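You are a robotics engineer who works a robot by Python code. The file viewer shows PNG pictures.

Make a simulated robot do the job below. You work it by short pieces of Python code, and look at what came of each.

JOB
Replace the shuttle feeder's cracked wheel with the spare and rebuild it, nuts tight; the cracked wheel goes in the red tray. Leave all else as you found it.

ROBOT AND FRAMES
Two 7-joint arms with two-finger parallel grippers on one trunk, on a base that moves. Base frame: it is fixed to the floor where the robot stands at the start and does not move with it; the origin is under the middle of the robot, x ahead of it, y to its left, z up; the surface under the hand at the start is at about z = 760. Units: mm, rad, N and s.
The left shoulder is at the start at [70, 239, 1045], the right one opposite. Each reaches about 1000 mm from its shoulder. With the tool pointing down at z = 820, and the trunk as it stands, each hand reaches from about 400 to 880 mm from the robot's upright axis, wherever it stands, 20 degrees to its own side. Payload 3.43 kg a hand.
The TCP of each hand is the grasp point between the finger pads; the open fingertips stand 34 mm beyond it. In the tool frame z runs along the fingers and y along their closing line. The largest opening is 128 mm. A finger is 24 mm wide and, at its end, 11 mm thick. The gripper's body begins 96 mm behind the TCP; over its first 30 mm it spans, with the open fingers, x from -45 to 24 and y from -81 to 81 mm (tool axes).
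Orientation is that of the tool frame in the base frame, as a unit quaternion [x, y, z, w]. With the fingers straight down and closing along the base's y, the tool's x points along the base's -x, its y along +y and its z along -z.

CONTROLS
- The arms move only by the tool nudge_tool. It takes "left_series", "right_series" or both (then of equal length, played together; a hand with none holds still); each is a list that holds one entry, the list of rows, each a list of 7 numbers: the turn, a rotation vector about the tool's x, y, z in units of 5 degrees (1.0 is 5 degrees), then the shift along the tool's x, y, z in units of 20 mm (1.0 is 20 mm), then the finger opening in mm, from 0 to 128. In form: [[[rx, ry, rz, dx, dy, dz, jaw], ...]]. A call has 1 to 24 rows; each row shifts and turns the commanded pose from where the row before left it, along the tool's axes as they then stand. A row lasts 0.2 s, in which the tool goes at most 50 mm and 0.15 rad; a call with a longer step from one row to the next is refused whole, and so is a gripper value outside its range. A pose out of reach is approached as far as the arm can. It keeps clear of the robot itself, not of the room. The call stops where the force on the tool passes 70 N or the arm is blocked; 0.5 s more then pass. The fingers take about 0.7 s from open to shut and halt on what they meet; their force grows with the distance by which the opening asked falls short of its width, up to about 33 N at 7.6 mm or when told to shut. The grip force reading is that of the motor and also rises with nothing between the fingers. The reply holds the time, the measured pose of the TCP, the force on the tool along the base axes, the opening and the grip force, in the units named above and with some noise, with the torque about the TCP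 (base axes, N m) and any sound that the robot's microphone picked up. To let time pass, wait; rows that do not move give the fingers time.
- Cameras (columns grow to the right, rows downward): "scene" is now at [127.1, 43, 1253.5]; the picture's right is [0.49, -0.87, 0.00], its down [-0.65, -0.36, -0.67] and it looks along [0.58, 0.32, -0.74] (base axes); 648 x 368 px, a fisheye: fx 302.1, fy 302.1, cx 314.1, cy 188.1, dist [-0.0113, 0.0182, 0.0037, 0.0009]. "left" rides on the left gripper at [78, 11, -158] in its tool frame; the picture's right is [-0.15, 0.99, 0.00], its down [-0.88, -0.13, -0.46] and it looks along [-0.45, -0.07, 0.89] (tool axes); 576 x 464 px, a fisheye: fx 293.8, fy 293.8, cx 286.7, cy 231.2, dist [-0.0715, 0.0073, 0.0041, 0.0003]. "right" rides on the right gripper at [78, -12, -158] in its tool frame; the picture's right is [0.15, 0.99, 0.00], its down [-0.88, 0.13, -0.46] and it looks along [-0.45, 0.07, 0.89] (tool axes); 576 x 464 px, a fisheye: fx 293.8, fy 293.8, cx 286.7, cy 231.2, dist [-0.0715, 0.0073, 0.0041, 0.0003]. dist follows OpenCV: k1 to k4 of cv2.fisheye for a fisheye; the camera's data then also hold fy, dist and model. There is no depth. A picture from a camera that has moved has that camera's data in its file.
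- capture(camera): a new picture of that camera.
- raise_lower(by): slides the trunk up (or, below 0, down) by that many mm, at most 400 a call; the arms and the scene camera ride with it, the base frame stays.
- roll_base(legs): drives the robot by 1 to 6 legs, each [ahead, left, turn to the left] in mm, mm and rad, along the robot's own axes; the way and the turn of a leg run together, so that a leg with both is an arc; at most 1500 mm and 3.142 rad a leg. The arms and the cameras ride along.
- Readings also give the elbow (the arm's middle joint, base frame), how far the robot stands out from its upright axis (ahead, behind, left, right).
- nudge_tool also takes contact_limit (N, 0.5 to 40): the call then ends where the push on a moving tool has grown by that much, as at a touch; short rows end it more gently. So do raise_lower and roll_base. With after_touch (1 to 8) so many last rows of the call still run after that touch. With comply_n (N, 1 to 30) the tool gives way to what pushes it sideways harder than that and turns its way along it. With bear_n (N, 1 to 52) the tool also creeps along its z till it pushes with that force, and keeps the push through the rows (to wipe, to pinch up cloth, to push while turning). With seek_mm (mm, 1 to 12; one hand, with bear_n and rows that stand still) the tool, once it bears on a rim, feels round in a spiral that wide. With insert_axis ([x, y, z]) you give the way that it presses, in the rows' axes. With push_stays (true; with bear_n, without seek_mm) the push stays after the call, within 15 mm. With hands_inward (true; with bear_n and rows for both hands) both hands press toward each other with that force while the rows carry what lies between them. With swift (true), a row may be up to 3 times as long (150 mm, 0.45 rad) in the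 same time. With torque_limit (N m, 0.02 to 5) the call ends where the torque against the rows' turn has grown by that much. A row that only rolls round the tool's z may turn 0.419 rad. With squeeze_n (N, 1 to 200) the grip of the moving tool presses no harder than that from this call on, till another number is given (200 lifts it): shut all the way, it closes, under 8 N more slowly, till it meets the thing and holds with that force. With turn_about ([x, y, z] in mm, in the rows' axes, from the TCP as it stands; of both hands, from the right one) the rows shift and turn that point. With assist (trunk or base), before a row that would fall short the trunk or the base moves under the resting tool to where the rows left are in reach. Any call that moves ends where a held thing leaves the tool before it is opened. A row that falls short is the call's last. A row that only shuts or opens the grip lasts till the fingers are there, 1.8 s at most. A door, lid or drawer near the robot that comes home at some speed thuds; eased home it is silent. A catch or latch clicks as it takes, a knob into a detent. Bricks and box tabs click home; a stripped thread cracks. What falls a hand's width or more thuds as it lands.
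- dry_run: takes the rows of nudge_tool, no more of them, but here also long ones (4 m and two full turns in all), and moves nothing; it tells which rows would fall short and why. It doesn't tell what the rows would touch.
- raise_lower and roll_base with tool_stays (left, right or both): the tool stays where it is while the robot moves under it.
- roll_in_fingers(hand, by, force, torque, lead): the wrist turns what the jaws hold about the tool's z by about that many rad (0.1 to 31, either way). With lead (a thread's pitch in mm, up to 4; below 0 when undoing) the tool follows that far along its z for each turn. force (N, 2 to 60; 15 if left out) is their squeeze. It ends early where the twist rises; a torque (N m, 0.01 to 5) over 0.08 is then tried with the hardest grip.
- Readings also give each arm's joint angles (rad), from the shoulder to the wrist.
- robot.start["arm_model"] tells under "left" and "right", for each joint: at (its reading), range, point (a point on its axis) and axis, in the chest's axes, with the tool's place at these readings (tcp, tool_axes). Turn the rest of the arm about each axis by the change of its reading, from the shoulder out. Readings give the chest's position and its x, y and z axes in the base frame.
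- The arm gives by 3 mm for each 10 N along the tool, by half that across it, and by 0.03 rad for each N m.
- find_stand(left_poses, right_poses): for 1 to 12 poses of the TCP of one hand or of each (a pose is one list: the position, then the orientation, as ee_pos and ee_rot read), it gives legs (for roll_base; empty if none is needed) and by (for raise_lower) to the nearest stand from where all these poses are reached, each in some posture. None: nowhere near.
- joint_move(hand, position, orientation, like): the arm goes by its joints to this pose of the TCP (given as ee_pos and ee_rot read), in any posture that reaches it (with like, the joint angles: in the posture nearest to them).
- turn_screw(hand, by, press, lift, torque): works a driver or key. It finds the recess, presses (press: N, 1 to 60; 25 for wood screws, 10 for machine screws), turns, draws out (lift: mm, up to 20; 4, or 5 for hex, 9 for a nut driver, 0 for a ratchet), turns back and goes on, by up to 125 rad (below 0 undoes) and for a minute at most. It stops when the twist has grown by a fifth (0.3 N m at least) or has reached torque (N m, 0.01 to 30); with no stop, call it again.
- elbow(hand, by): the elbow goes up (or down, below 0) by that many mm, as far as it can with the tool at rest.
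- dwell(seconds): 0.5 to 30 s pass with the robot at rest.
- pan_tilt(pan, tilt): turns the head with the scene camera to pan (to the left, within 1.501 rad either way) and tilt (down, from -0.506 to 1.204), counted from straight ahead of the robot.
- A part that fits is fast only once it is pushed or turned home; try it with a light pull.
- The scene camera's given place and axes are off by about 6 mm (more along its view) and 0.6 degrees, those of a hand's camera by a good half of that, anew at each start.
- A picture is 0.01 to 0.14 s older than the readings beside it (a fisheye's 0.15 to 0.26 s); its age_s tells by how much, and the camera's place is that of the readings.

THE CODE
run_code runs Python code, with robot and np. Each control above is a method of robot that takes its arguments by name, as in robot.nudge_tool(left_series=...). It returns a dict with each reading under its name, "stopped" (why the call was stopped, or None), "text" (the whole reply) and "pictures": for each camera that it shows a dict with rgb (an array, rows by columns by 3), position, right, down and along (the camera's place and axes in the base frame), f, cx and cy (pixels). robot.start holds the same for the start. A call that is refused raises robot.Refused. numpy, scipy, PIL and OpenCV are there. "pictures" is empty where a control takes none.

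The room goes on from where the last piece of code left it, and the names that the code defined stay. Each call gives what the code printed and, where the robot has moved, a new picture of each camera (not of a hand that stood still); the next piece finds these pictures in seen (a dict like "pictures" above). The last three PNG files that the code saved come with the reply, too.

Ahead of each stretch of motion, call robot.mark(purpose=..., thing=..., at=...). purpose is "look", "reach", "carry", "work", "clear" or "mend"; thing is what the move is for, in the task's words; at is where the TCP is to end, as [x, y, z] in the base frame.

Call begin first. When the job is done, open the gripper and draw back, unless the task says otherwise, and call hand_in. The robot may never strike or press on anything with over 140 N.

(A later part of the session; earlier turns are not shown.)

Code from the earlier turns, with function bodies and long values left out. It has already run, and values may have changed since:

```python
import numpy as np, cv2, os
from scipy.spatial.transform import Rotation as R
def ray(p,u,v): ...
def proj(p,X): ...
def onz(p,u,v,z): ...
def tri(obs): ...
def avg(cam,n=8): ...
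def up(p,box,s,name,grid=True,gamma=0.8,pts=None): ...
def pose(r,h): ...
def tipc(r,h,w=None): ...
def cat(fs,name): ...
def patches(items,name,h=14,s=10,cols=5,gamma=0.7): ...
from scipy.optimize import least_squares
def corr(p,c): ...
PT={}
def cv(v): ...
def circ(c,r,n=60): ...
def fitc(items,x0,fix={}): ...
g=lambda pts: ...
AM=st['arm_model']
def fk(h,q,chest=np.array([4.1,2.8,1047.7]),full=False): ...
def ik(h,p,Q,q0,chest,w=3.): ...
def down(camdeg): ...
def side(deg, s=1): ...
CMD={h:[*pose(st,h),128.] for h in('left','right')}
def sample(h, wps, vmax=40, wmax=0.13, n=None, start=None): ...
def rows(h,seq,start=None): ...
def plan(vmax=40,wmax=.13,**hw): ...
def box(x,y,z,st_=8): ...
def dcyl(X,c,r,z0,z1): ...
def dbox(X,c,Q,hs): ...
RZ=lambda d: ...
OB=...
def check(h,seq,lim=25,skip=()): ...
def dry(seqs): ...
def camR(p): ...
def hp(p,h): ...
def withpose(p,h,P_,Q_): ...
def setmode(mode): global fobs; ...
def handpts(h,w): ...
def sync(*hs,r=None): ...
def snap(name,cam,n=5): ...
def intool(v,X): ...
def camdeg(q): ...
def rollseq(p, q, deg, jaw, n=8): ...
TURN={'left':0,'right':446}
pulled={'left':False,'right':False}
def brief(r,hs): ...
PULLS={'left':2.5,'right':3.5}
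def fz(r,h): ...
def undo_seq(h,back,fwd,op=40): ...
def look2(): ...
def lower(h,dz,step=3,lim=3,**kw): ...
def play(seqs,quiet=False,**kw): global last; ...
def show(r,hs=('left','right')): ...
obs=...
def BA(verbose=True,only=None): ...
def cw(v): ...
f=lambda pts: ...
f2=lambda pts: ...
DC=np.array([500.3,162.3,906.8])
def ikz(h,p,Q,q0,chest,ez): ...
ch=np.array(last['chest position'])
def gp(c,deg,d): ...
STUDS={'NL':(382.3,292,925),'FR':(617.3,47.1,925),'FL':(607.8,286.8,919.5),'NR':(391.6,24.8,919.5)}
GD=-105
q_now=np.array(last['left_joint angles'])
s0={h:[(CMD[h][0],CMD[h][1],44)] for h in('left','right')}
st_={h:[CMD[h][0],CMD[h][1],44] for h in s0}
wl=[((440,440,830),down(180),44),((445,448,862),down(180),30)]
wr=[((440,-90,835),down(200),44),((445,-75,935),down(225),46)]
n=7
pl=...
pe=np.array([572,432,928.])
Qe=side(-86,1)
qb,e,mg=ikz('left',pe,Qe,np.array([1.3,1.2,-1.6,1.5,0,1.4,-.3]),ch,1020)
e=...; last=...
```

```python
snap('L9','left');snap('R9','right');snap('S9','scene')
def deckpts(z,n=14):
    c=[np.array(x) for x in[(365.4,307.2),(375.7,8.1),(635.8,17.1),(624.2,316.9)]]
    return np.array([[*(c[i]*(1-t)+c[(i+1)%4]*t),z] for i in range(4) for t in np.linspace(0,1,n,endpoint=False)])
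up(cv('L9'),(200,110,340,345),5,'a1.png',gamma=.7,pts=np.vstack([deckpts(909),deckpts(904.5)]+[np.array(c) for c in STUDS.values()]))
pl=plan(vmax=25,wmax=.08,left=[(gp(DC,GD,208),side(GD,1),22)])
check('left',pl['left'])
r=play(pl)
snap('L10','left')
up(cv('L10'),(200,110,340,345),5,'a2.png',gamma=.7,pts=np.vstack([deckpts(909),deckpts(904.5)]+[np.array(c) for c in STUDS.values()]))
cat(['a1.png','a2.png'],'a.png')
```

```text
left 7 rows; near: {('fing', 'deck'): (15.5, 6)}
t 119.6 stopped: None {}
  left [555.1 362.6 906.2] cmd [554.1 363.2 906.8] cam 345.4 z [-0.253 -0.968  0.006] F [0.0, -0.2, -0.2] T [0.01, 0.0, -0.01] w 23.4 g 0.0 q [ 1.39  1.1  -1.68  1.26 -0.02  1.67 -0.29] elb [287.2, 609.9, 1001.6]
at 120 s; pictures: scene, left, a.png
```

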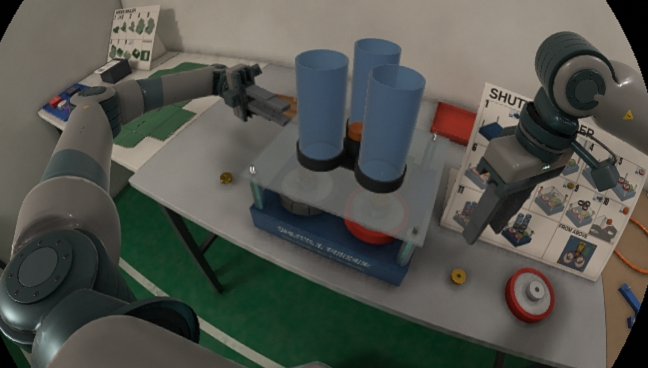

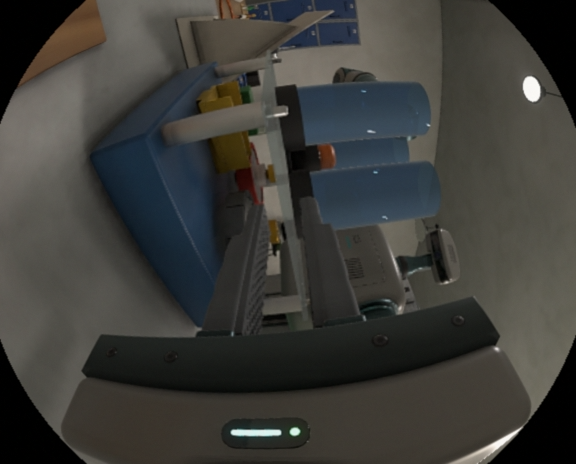

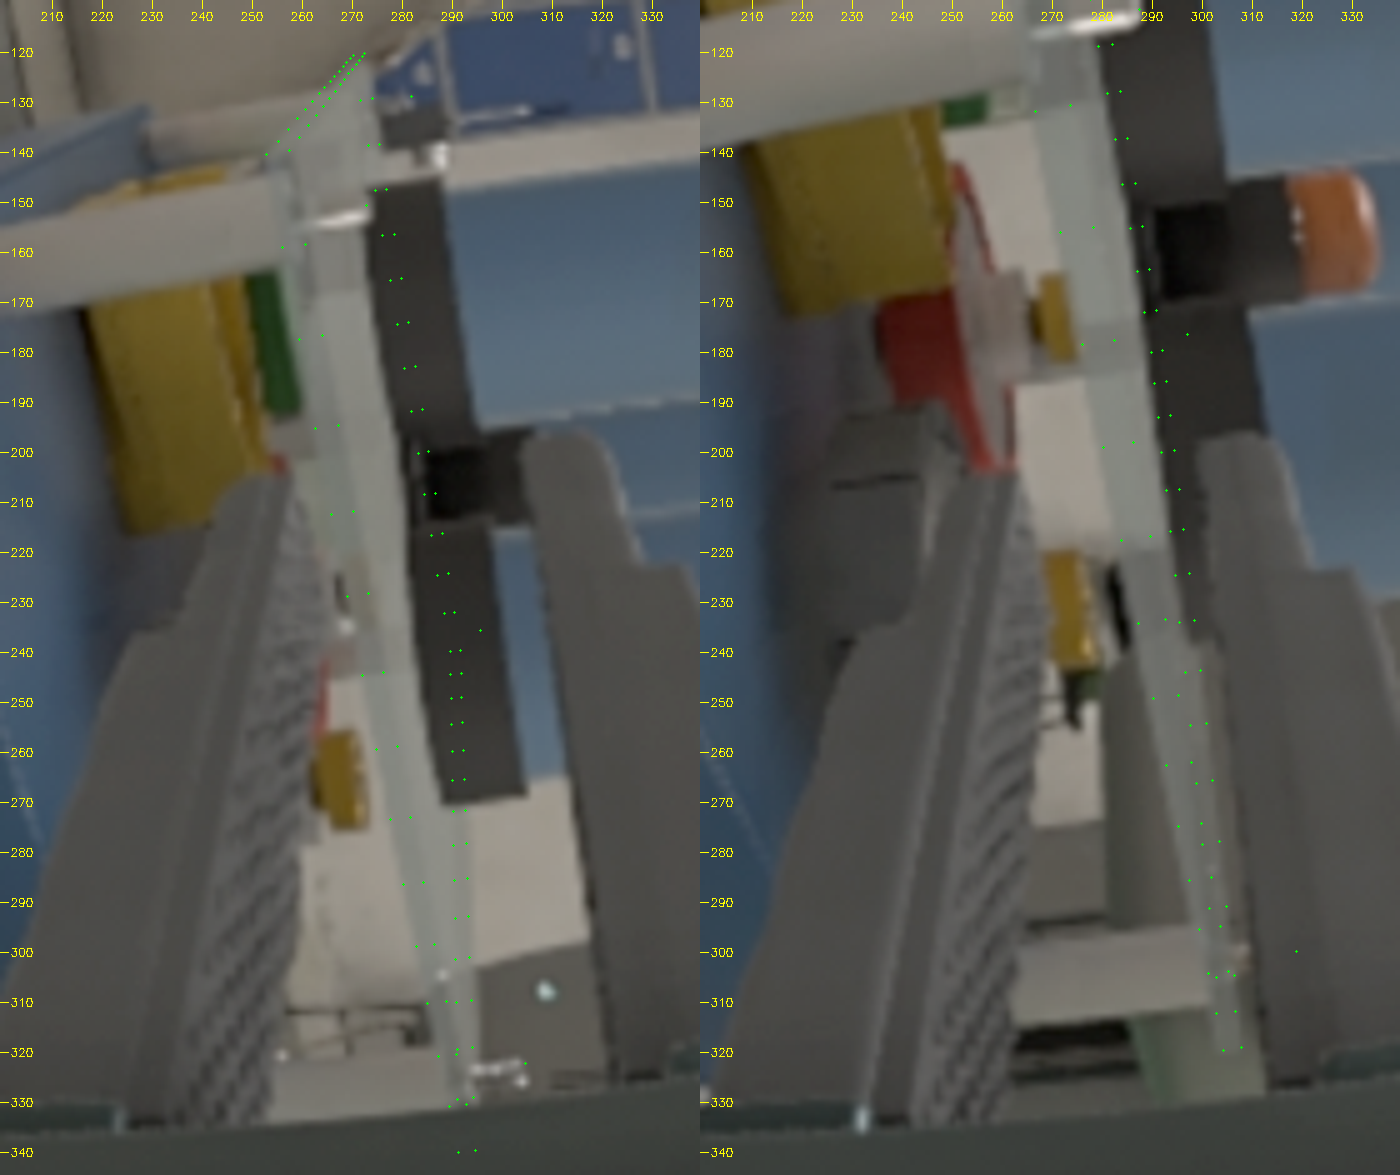

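```python
G=gp(DC,GD,108)+[0,0,-0.3];QG=side(GD,1)
r=play({'left':sample('left',[(gp(DC,GD,130),QG,22)],vmax=22)})
r=play({'left':sample('left',[(G,QG,22)],vmax=6)},contact_limit=4)
assert not r['stopped']
snap('L11','left')
r=play({'left':[(G,QG,0)]*4})
snap('L12','left');snap('S12','scene');snap('R12','right');GRIP0=r
up(cv('L11'),(200,10,400,345),3.5,'a1.png',gamma=.7);up(cv('L12'),(200,10,400,345),3.5,'a2.png',gamma=.7);cat(['a1.png','a2.png'],'a.png')
```

```text
t 121.3 stopped: None {}
  left [534.3 287.3 906.5] cmd [533.9 287.9 906.8] cam 345.2 z [-0.255 -0.967  0.005] F [0.1, 0.1, 0.1] T [-0.02, 0.0, 0.04] w 23.4 g 0.1 q [ 1.36  1.12 -1.66  1.51 -0.03  1.43 -0.28] elb [276.1, 610.6, 996.2]
t 123.5 stopped: None {}
  left [526.3 267.5 905.6] cmd [528.3 266.6 906.5] cam 345.4 z [-0.252 -0.968  0.005] F [-0.4, -0.7, -0.4] T [0.02, 0.03, 0.0] w 23.4 g 0.0 q [ 1.39  1.12 -1.69  1.57 -0.02  1.37 -0.29] elb [283.1, 611.2, 1001.5]
t 124.7 stopped: None {}
  left [528.4 267.4 907.1] cmd [528.3 266.6 906.5] cam 344.9 z [-0.261 -0.965  0.   ] F [-1.0, 0.72, 2.25] T [0.09, 0.01, 0.01] w 6.2 g 32.9 q [ 1.4   1.12 -1.69  1.57 -0.02  1.38 -0.29] elb [282.4, 609.2, 1000.0]
at 125 s; pictures: scene, left, a.png
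```

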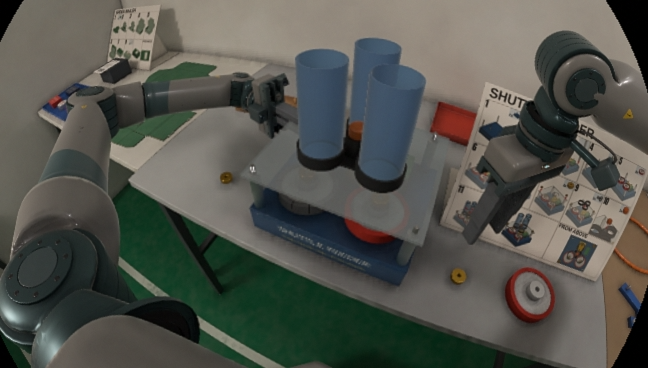

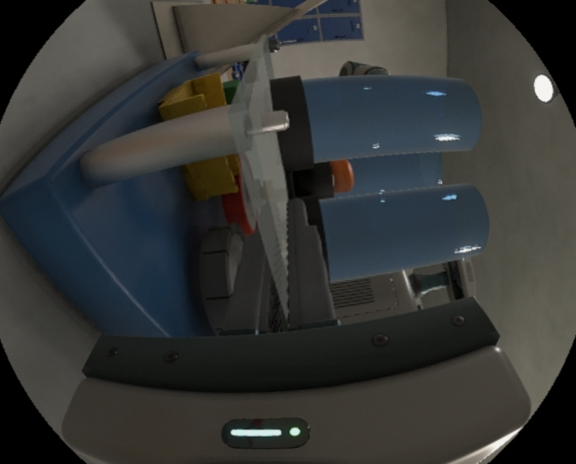

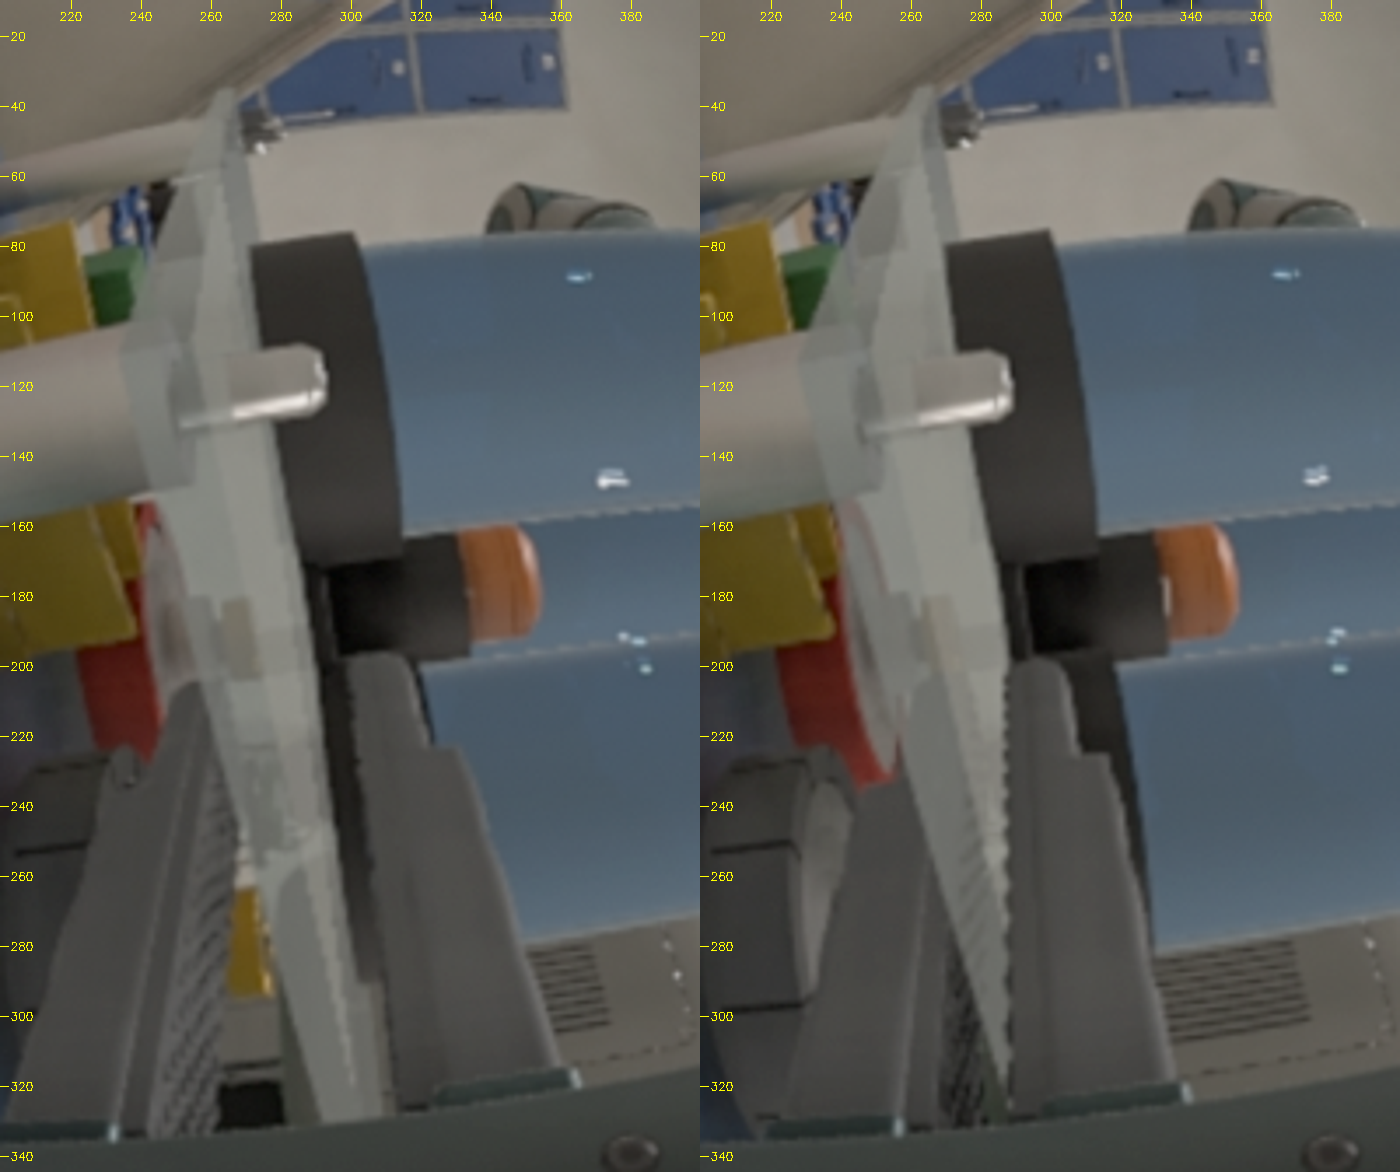

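```python
def pit(Q,th,ro=0): return Q*R.from_rotvec([-th,0,0])*R.from_rotvec([0,0,ro])
robot.mark(purpose='carry',thing='the deck with carousel and tubes',at=gp((600,500,950),-55,108).round(1).tolist())
r=play({'left':[(G+[0,0,2*k],pit(QG,0.022*k/3),0) for k in(1,2,3)]+[(G+[0,0,6],pit(QG,0.022),0)]*3},contact_limit=25)
snap('L13','left');snap('S13','scene');snap('R13','right')
up(cv('L12'),(200,10,400,345),3.5,'a1.png',gamma=.7);up(cv('L13'),(200,10,400,345),3.5,'a2.png',gamma=.7);cat(['a1.png','a2.png'],'a.png')
up(cv('R12'),(380,230,460,330),8,'a1.png',gamma=.7);up(cv('R13'),(380,230,460,330),8,'a2.png',gamma=.7);cat(['a1.png','a2.png'],'b.png')
```

```text
t 126.1 stopped: None {}
  left [528.2 266.8 909.4] cmd [528.3 266.6 912.5] cam 344.9 z [-0.261 -0.965 -0.008] F [-0.19, 0.12, -10.11] T [1.08, -0.27, 0.03] w 6.2 g 33.2 q [ 1.4   1.12 -1.69  1.58 -0.03  1.37 -0.27] elb [285.2, 611.8, 1002.8]
at 126 s; pictures: scene, a.png, b.png
```

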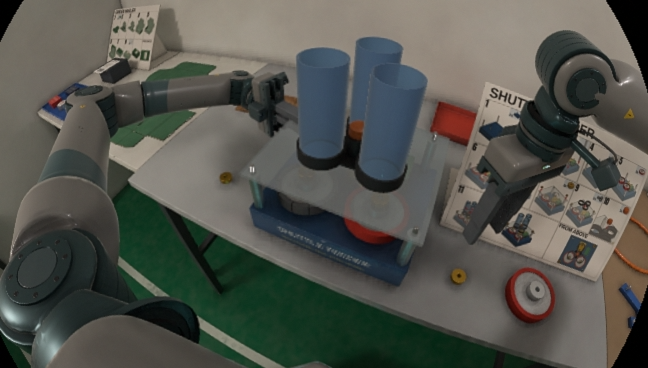

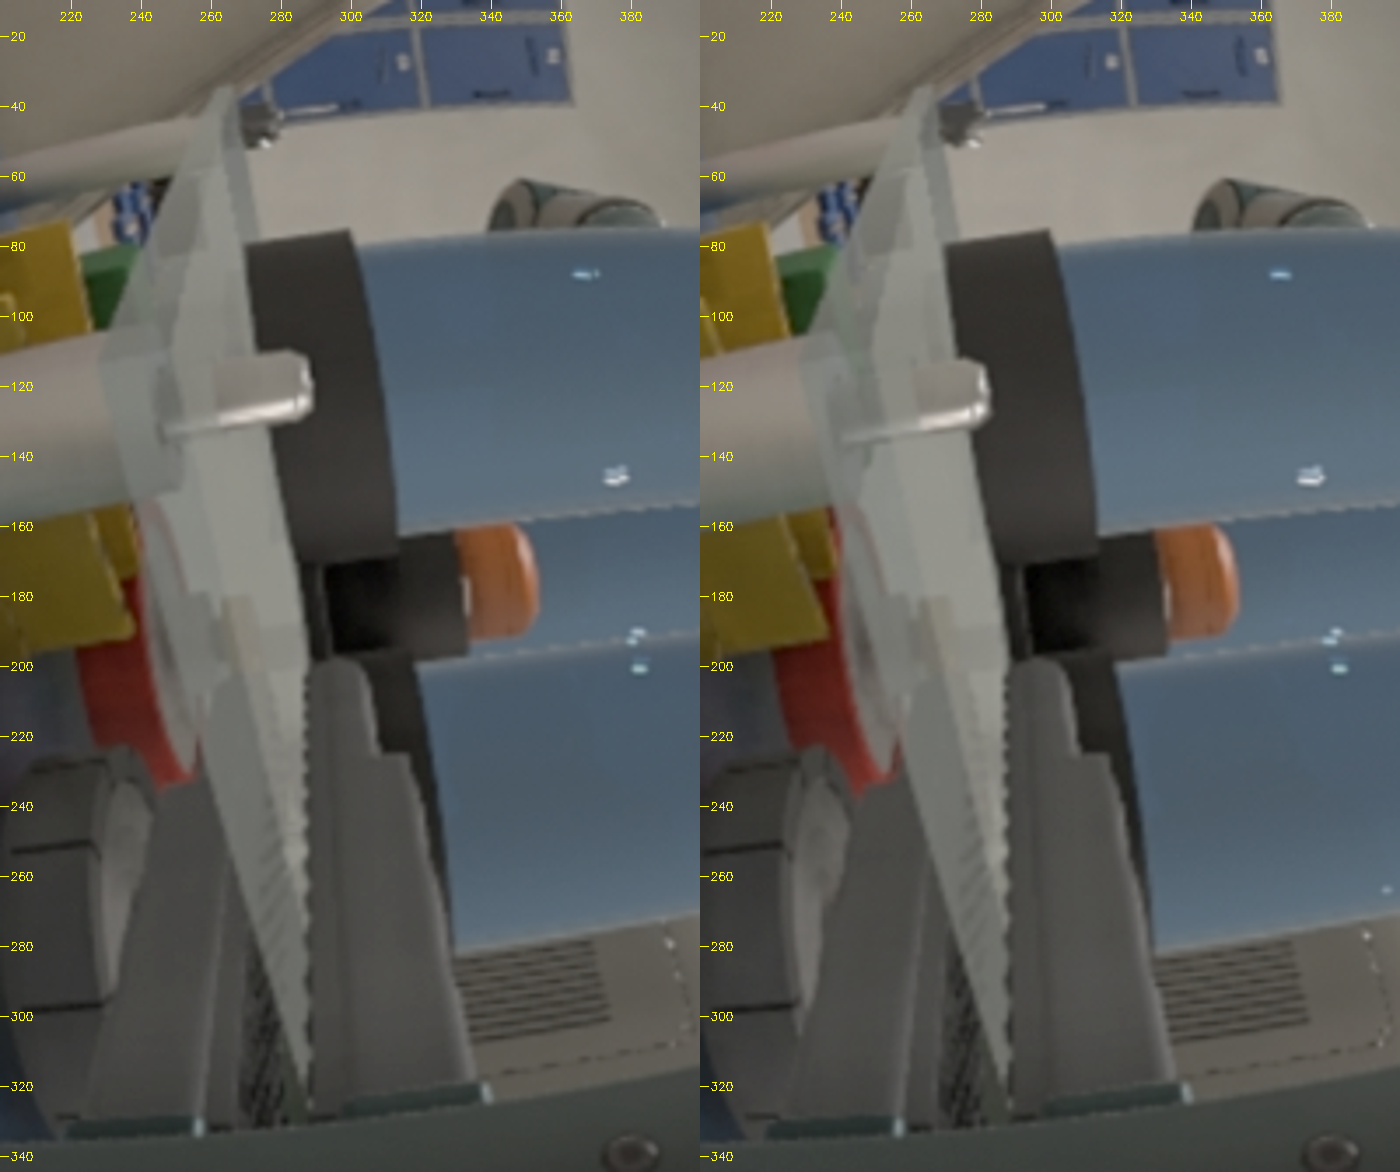

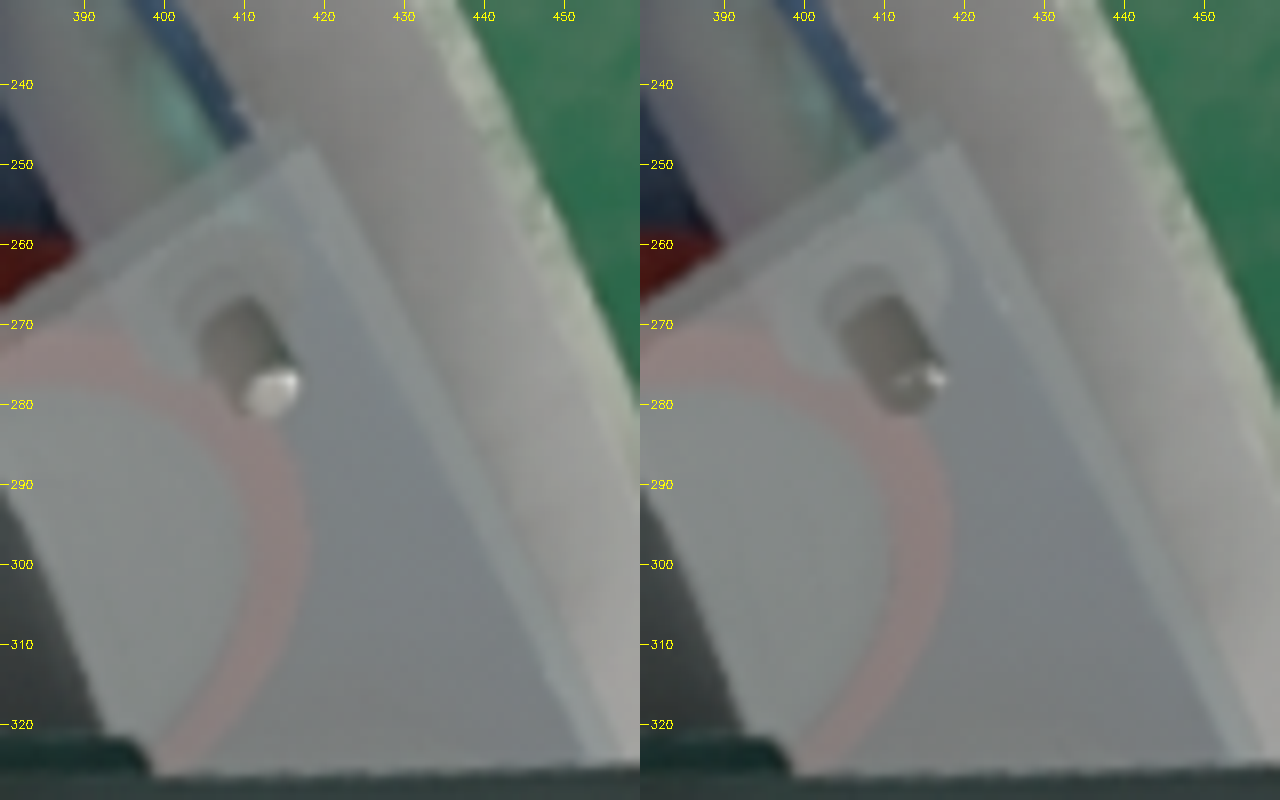

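```python
TH=0.031
r=play({'left':[(G+[0,0,z],pit(QG,TH),0) for z in(9,13,18,23,28,34,40,44,44,44)]},contact_limit=10)
snap('L14','left');snap('S14','scene');snap('R14','right');UP0=r
up(cv('L14'),(130,10,400,345),3.5,'a.png',gamma=.7)
up(cv('S14'),(230,90,460,300),5,'b.png',gamma=.7)
```

```text
t 129.1 stopped: None {}
  left [528.2 266.9 949.4] cmd [528.3 266.6 950.5] cam 344.9 z [-0.261 -0.965  0.027] F [0.14, -0.17, -10.25] T [1.08, -0.28, 0.02] w 6.2 g 33.6 q [ 1.44  1.14 -1.65  1.6   0.    1.37 -0.21] elb [276.6, 614.5, 1010.3]
at 129 s; pictures: scene, left, a.png, b.png
```

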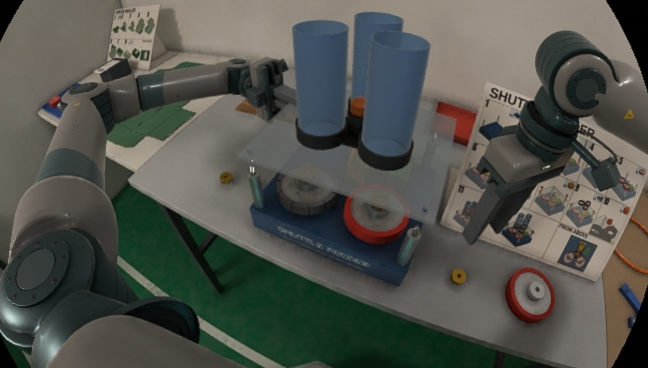

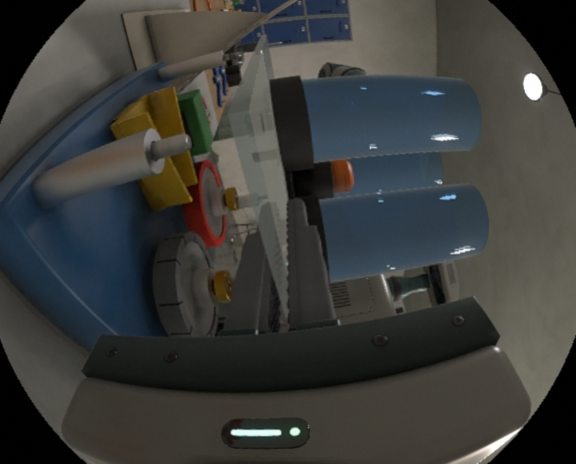

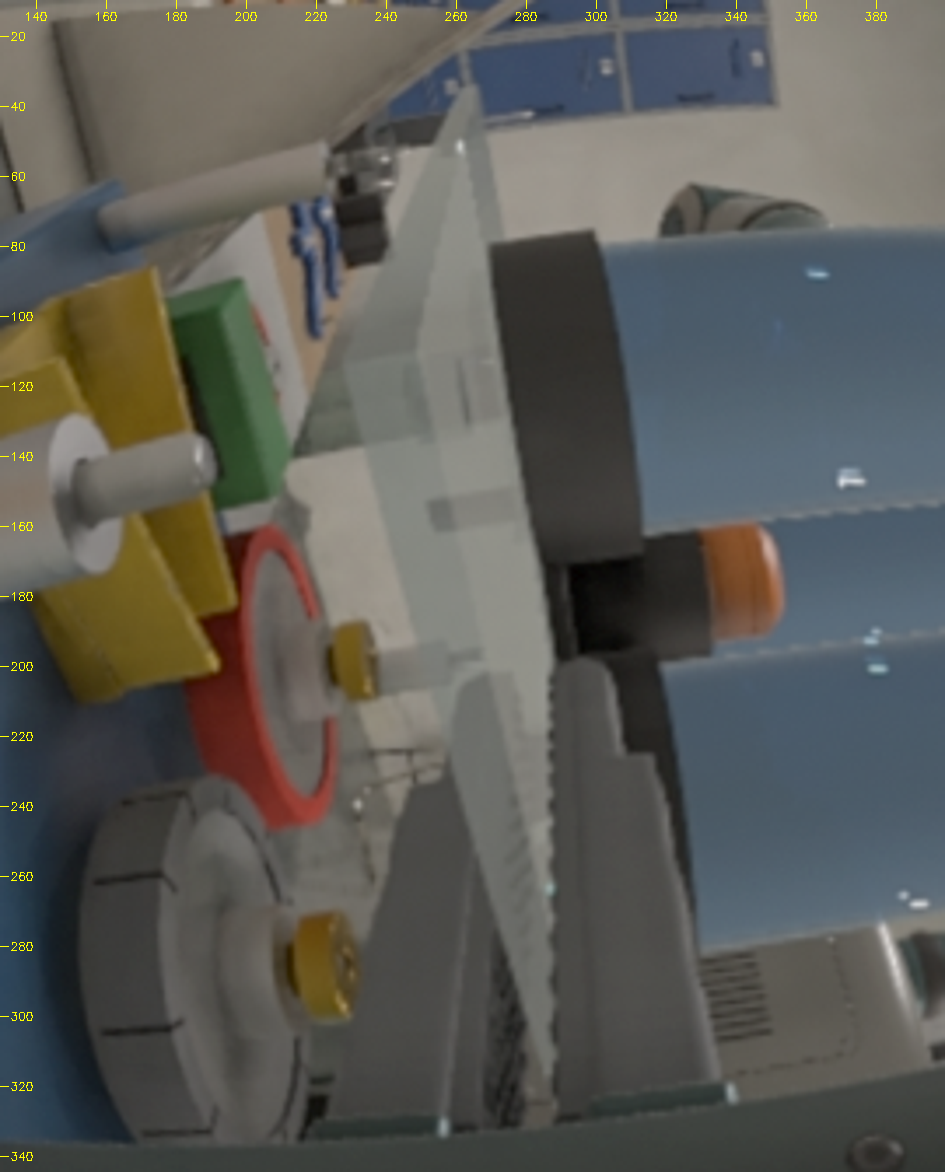

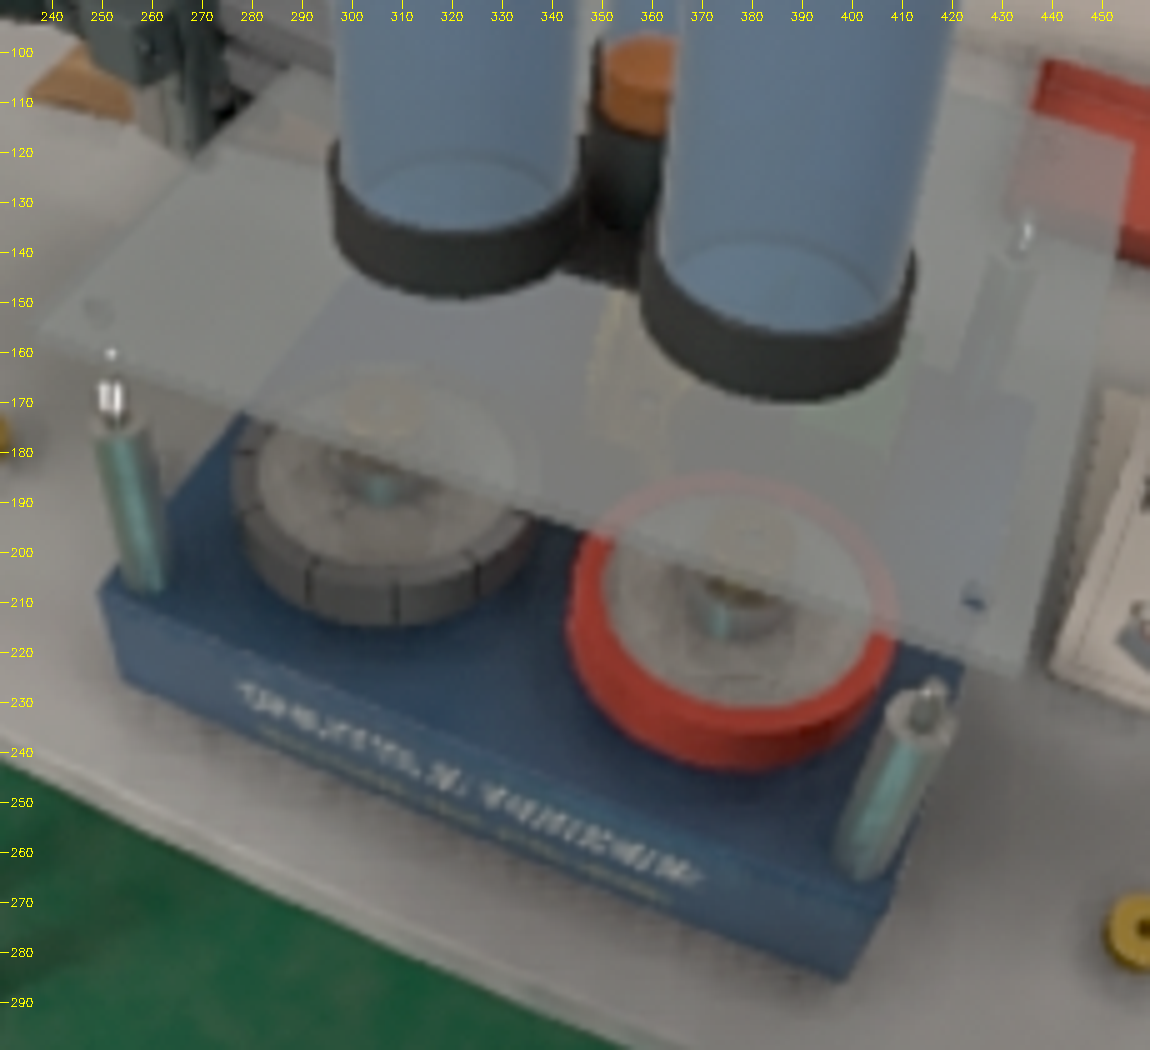

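```python
obs+=[('wnut','L14',228.5,285.5)]
print(tri([(cw('L0'),134.3,217.8),(cw('L1'),294.3,260.8),(cv('L14'),228,285.5),(cv('S14'),306,170)]))
obs.pop()
TH=0.004
def dk(c,deg): return (gp(c,deg,108),pit(side(deg,1),TH),0)
ASIDE=[dk((510,260,962),-98),dk((530,420,966),-72),dk((540,520,966),-55)]
sl=sample('left',ASIDE,n=24)
sr=[tuple(CMD['right'])]*7+sample('right',[((445,40,975),down(188),46),((442,180,975),down(145),46),((441.6,228,958),down(130),46)],n=17)
def topdist(pq,X):  # distance of points from the carried top, for a left-hand pose
    Y=G+QG.apply(pq[1].inv().apply(X-pq[0]))
    return min(OB[k](Y).min() for k in('deck','tube0','tube1','tube2'))
print('top vs right hand',[round(topdist(a,b[0]+b[1].apply(np.vstack(list(handpts('right',46).values()))))) for a,b in zip(sl,sr)])
print('top vs studs',min(topdist(a,np.array(list(STUDS.values()))) for a in sl))
TOP=('deck','tube0','tube1','tube2','ring0','ring1','ring2')
check('left',sl,skip=TOP);check('right',sr,skip=TOP)
pl={'left':sl,'right':sr};dry(pl)
print(np.abs(np.array(rows('left',sl))).max(0),np.abs(np.array(rows('right',sr))).max(0))
r=play(pl)
```

```text
(array([442.5, 227.5, 888.1]), [[0.6, -0.0], [0.3, -0.4], [1.3, -0.8], [0.2, 0.5]])
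top vs right hand [55, 68, 81, 94, 103, 113, 124, 125, 120, 111, 104, 98, 93, 89, 87, 86, 87, 90, 95, 101, 108, 115, 118, 119]
top vs studs 25.342475011670057
left 24 rows; near: {}
right 24 rows; near: {}
every row is in reach
[0.04736 0.57666 0.00375 0.20761 0.13416 0.7766  0.     ] [ 0.       0.       1.21406  0.61794  0.98788  0.47147 46.     ]
t 134.4 stopped: None {}
  left [477.6 607.9 965.2] cmd [478.1 608.5 966. ] cam 35.2 z [ 0.576 -0.818  0.005] F [0.4, 0.5, -10.4] T [0.93, 0.59, 0.04] w 6.2 g 32.7 q [ 1.43  1.72 -1.68  1.43  0.14  1.27 -0.26] elb [36.0, 668.4, 1045.5]
  right [441.3 227.5 957.5] cmd [441.6 228.  958. ] cam 129.9 z [ 0.  0. -1.] F [0.9, -0.3, 0.5] T [0.0, 0.0, -0.03] w 45.9 g 0.0 q [ 2.01 -0.22 -1.63  1.49 -1.13  1.46 -0.59] elb [442.5, -112.7, 1216.0]
at 134 s; pictures: scene, right, left
```

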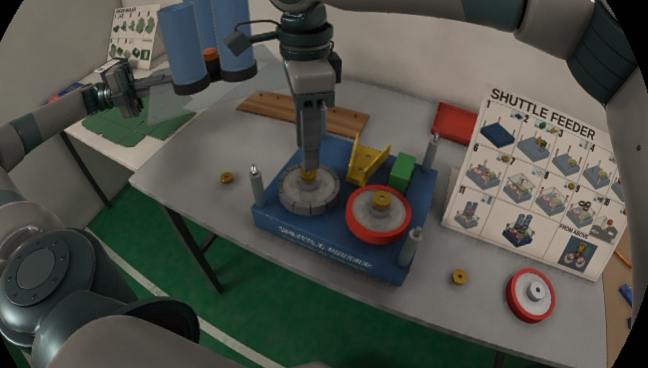

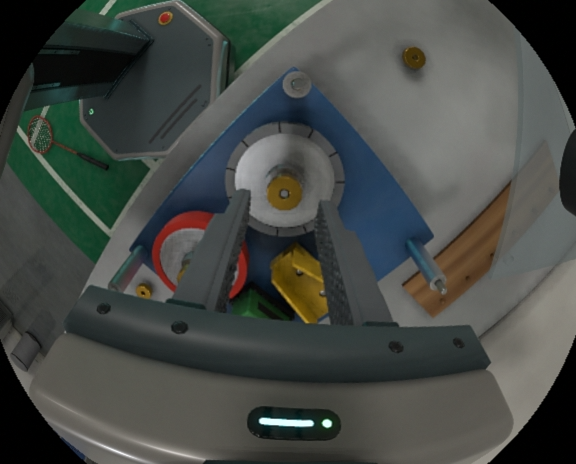

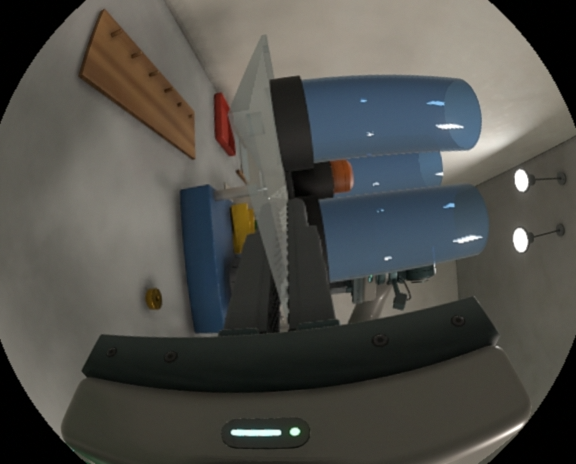

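```python
snap('R15','right');snap('S15','scene');snap('L15','left')
up(cv('R15'),(215,55,355,245),6,'a.png',gamma=.7)
up(cv('S15'),(240,130,450,290),6,'b.png',gamma=.7)
up(cv('L14'),(200,255,250,315),14,'c.png',gamma=.7)
```

```text
at 134 s; pictures: a.png, b.png, c.png
```

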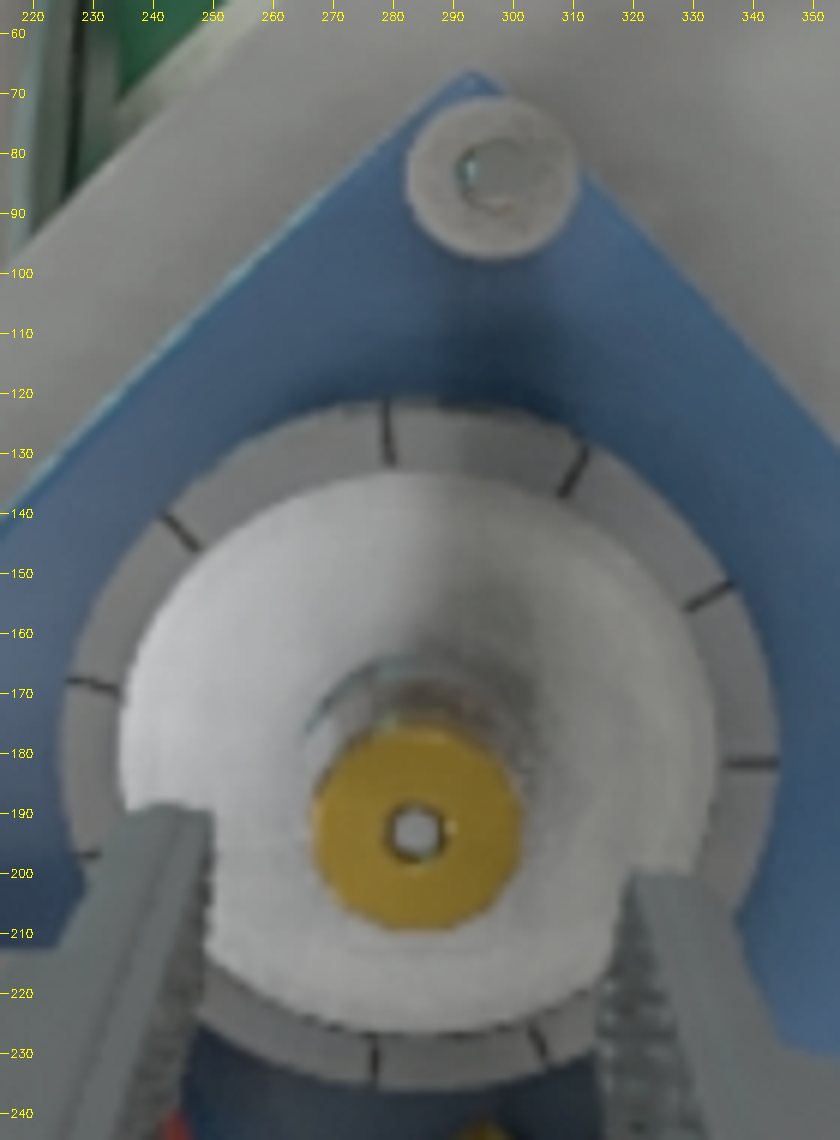

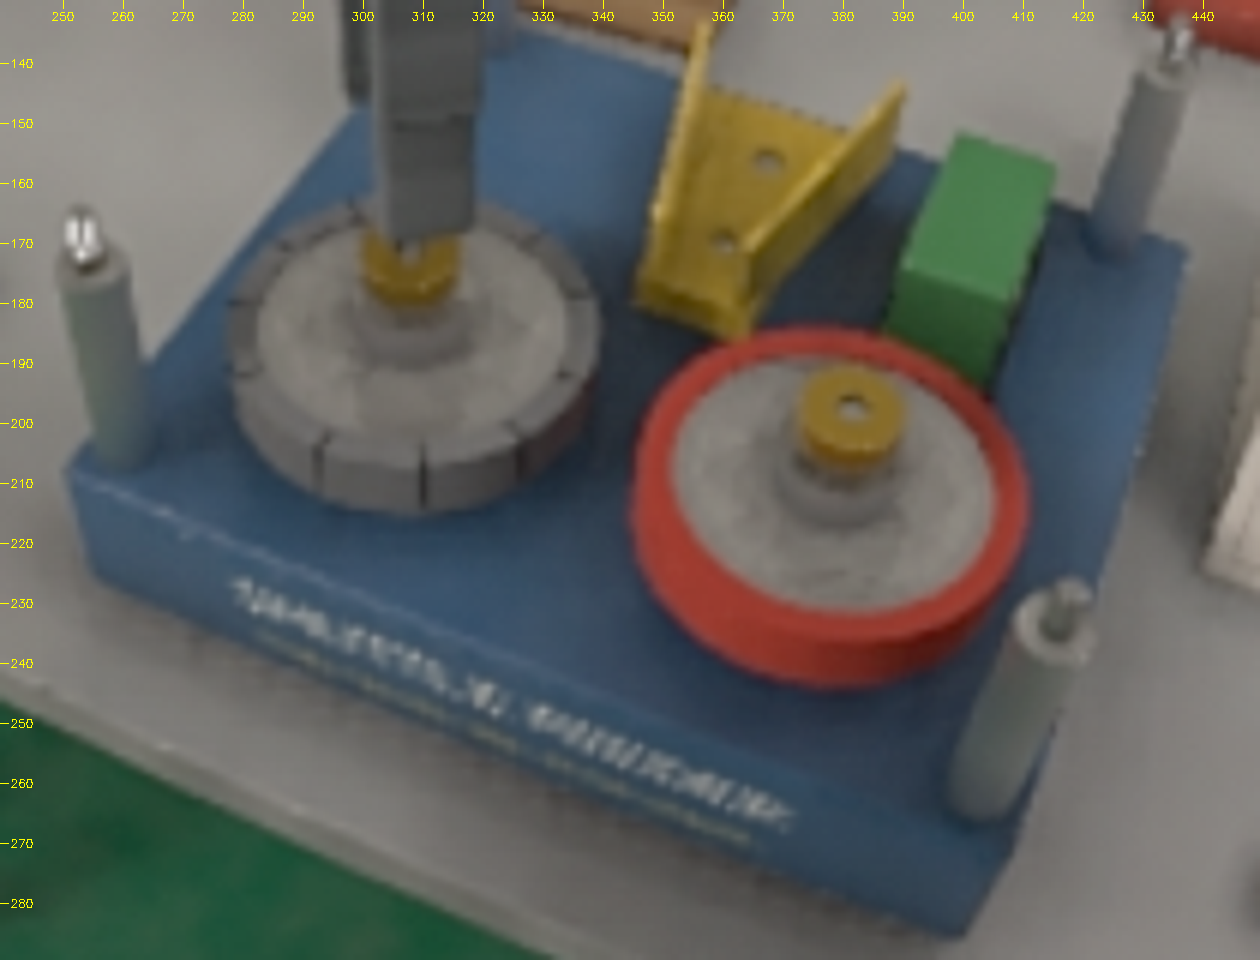

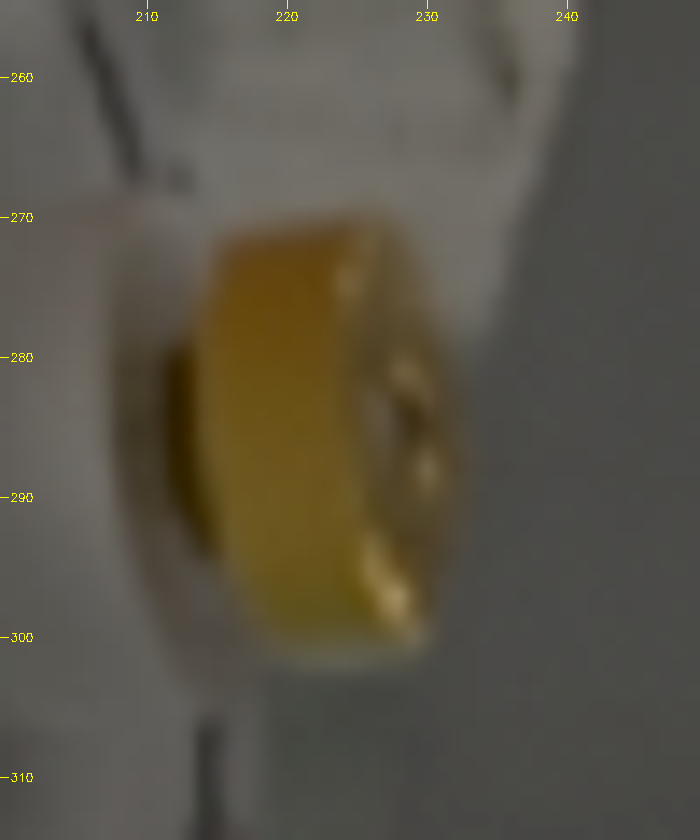

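```python
obs+=[('wnut','R15',283.8,193.2),('wnut','L14',228.3,285),('wnut','S15',307.6,172),('nutNL','R15',297.3,83.6),('studNR','S15',418,228.3),('nutNL','S15',252.7,165.5),('baseNRb','S15',399.8,286),('baseNLb','S15',255,226),('baseNLt','R15',293,66),('studFL','L14',189.5,141)]
BA(only=('wnut','nutNL','studFL','nutFR','studNR'))
W=onz(cv('R15'),283.8,193.2,PT['wnut'][2]);print(W,intool('R15',W))
tgt=np.array([W[0]+0.3,W[1]+0.5,W[2]+27])
pl=plan(vmax=14,right=[(tgt+[0,0,18],down(82),44),(tgt,down(80),42)])
robot.mark(purpose='reach',thing="the cracked wheel's nut",at=tgt.round(1).tolist())
r=play(pl,contact_limit=8)
snap('R16','right')
up(cv('R16'),(235,165,335,265),8,'a.png',pts=np.vstack([circ(W,14.7,30),W]))
```

```text
{'scene': ([4.6, -0.2, 0.1], [0.01, -0.0, 0.64]), 'left': ([0.7, -6.4, 0.1], [0.2, 0.03, 0.29]), 'right': ([2.9, -2.9, 1.8], [-0.05, 0.2, 0.12])} [-2.08  0.71]
nutFR [617.5  47.1 925. ] sd [0.5 0.4 1. ] maxres 0.3
nutNL [382.3 292.2 925.2] sd [0.4 0.4 0.9] maxres 0.4
studFL [608.1 286.6 920.1] sd [0.5 0.6 0.5] maxres 0.6
studNR [391.7  24.7 919.9] sd [0.6 0.7 0.7] maxres 0.7
wnut [442.5 226.9 887.3] sd [0.4 0.5 0.7] maxres 0.6
[442.38589615 227.00528036 887.30108719] [-1.08  0.51 70.2 ]
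t 137.3 stopped: None {}
  right [441.6 227.9 914.3] cmd [442.7 227.5 914.3] cam 80.2 z [-0.001  0.002 -1.   ] F [-0.1, 0.5, 0.4] T [0.0, 0.02, 0.0] w 42.6 g 0.0 q [ 2.06 -0.24 -1.79  1.53 -1.06  1.28  0.24] elb [434.5, -104.2, 1229.5]
at 137 s; pictures: scene, right, a.png
```

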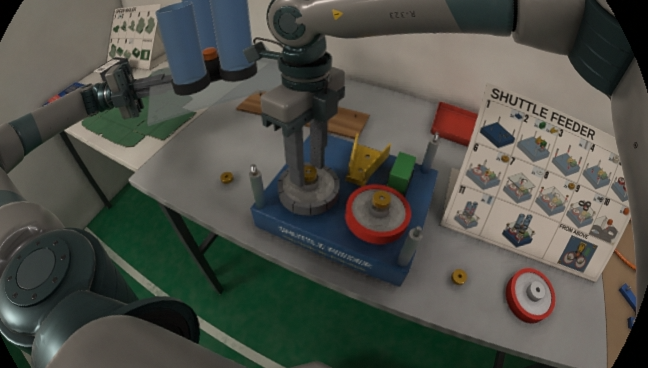

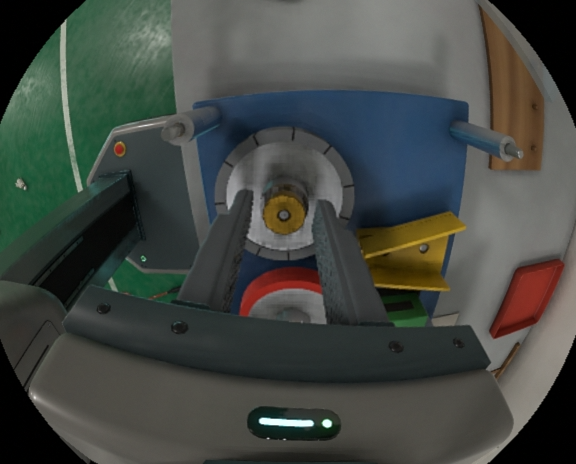

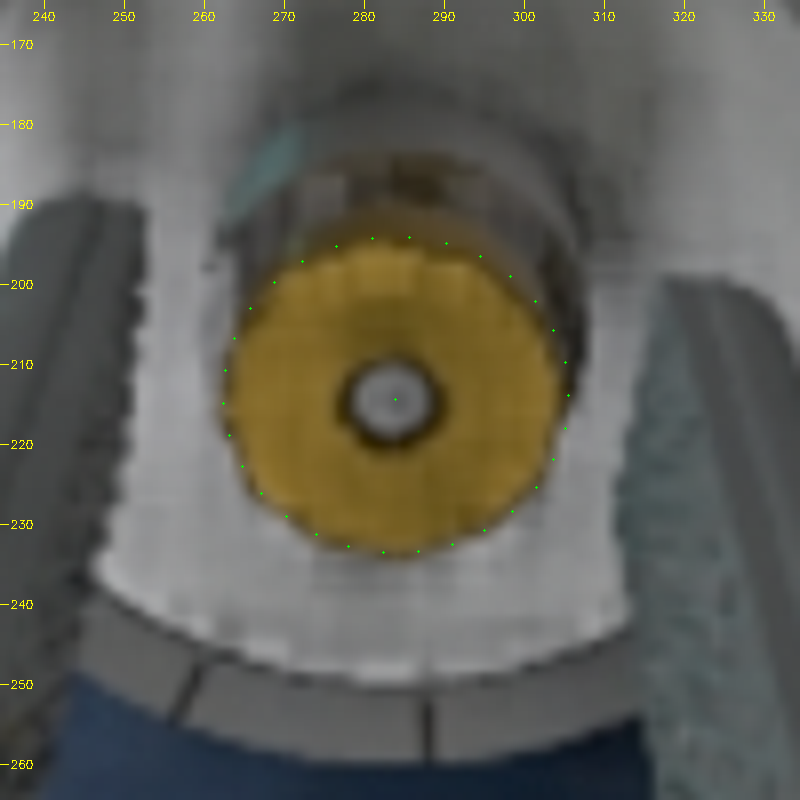

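```python
robot.mark(purpose='work',thing="undo the cracked wheel's nut",at=[442.4,227.2,921])
TURN['right']=0;pulled['right']=False;PULLS['right']=3.2;PITCH=1.25
CMD_=CMD['right'];p=CMD_[0]+[-0.3,-0.5,0];q=CMD_[1]
r=play({'right':[(p,q,36),(p,q,0)]+rollseq(p,q,30,0,6)},torque_limit=0.15)
done=(camdeg(CMD['right'][1])-80);TURN['right']=done;print(done)
r=play({'right':undo_seq('right',0,180-done)},quiet=True);brief(r,('right',))
for k in range(4):
    if r['stopped'] or fz(r,'right')>-2.2: break
    r=play({'right':undo_seq('right',180,180)},quiet=True);brief(r,('right',))
show(r,('right',))
snap('R17','right');up(cv('R17'),(235,165,335,265),8,'a.png')
```

```text
t 139.0 stopped: stopped in row 4 (right hand): the torque grew by the amount asked; the commanded pose is now the measured one {}
  right [442.  227.9 914.4] cmd [442.4 227.  914.3] cam 80.9 z [ 0.004 -0.002 -1.   ] F [1.5, 0.6, 0.0] T [-0.01, -0.05, 0.06] w 28.2 g 32.6 q [ 2.06 -0.24 -1.79  1.53 -1.07  1.28  0.24] elb [434.5, -104.2, 1229.5]
0.875
t 141.6 None | right 180.0 [442.6, 225.7, 914.4] F[-0.21, -1.11, -5.9] T[-0.05, 0.15, 0.0] w27.5
t 146.9 None | right 360.0 [442.6, 225.8, 914.7] F[-0.36, 0.65, -7.39] T[0.0, 0.07, 0.0] w27.4
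t 152.2 None | right 540.0 [442.4, 226.4, 916.9] F[-2.07, -0.32, -4.05] T[-0.05, 0.14, -0.05] w27.2
t 157.5 None | right 720.0 [442.4, 226.1, 917.3] F[1.57, -0.34, -5.98] T[-0.07, 0.14, -0.06] w27.2
t 162.8 None | right 900.0 [443.0, 226.7, 918.1] F[1.51, -0.77, -4.45] T[-0.02, 0.21, -0.02] w27.2
t 162.8 stopped: None {}
  right [443.  226.7 918.1] cmd [442.4 227.  920.6] cam 259.1 z [ 0.004  0.001 -1.   ] F [1.51, -0.77, -4.45] T [-0.02, 0.21, -0.02] w 27.2 g 33.2 q [ 1.78 -0.22 -1.48  1.53 -1.38  1.61 -2.75] elb [471.0, -112.8, 1129.2]
at 163 s; pictures: scene, right, a.png
```

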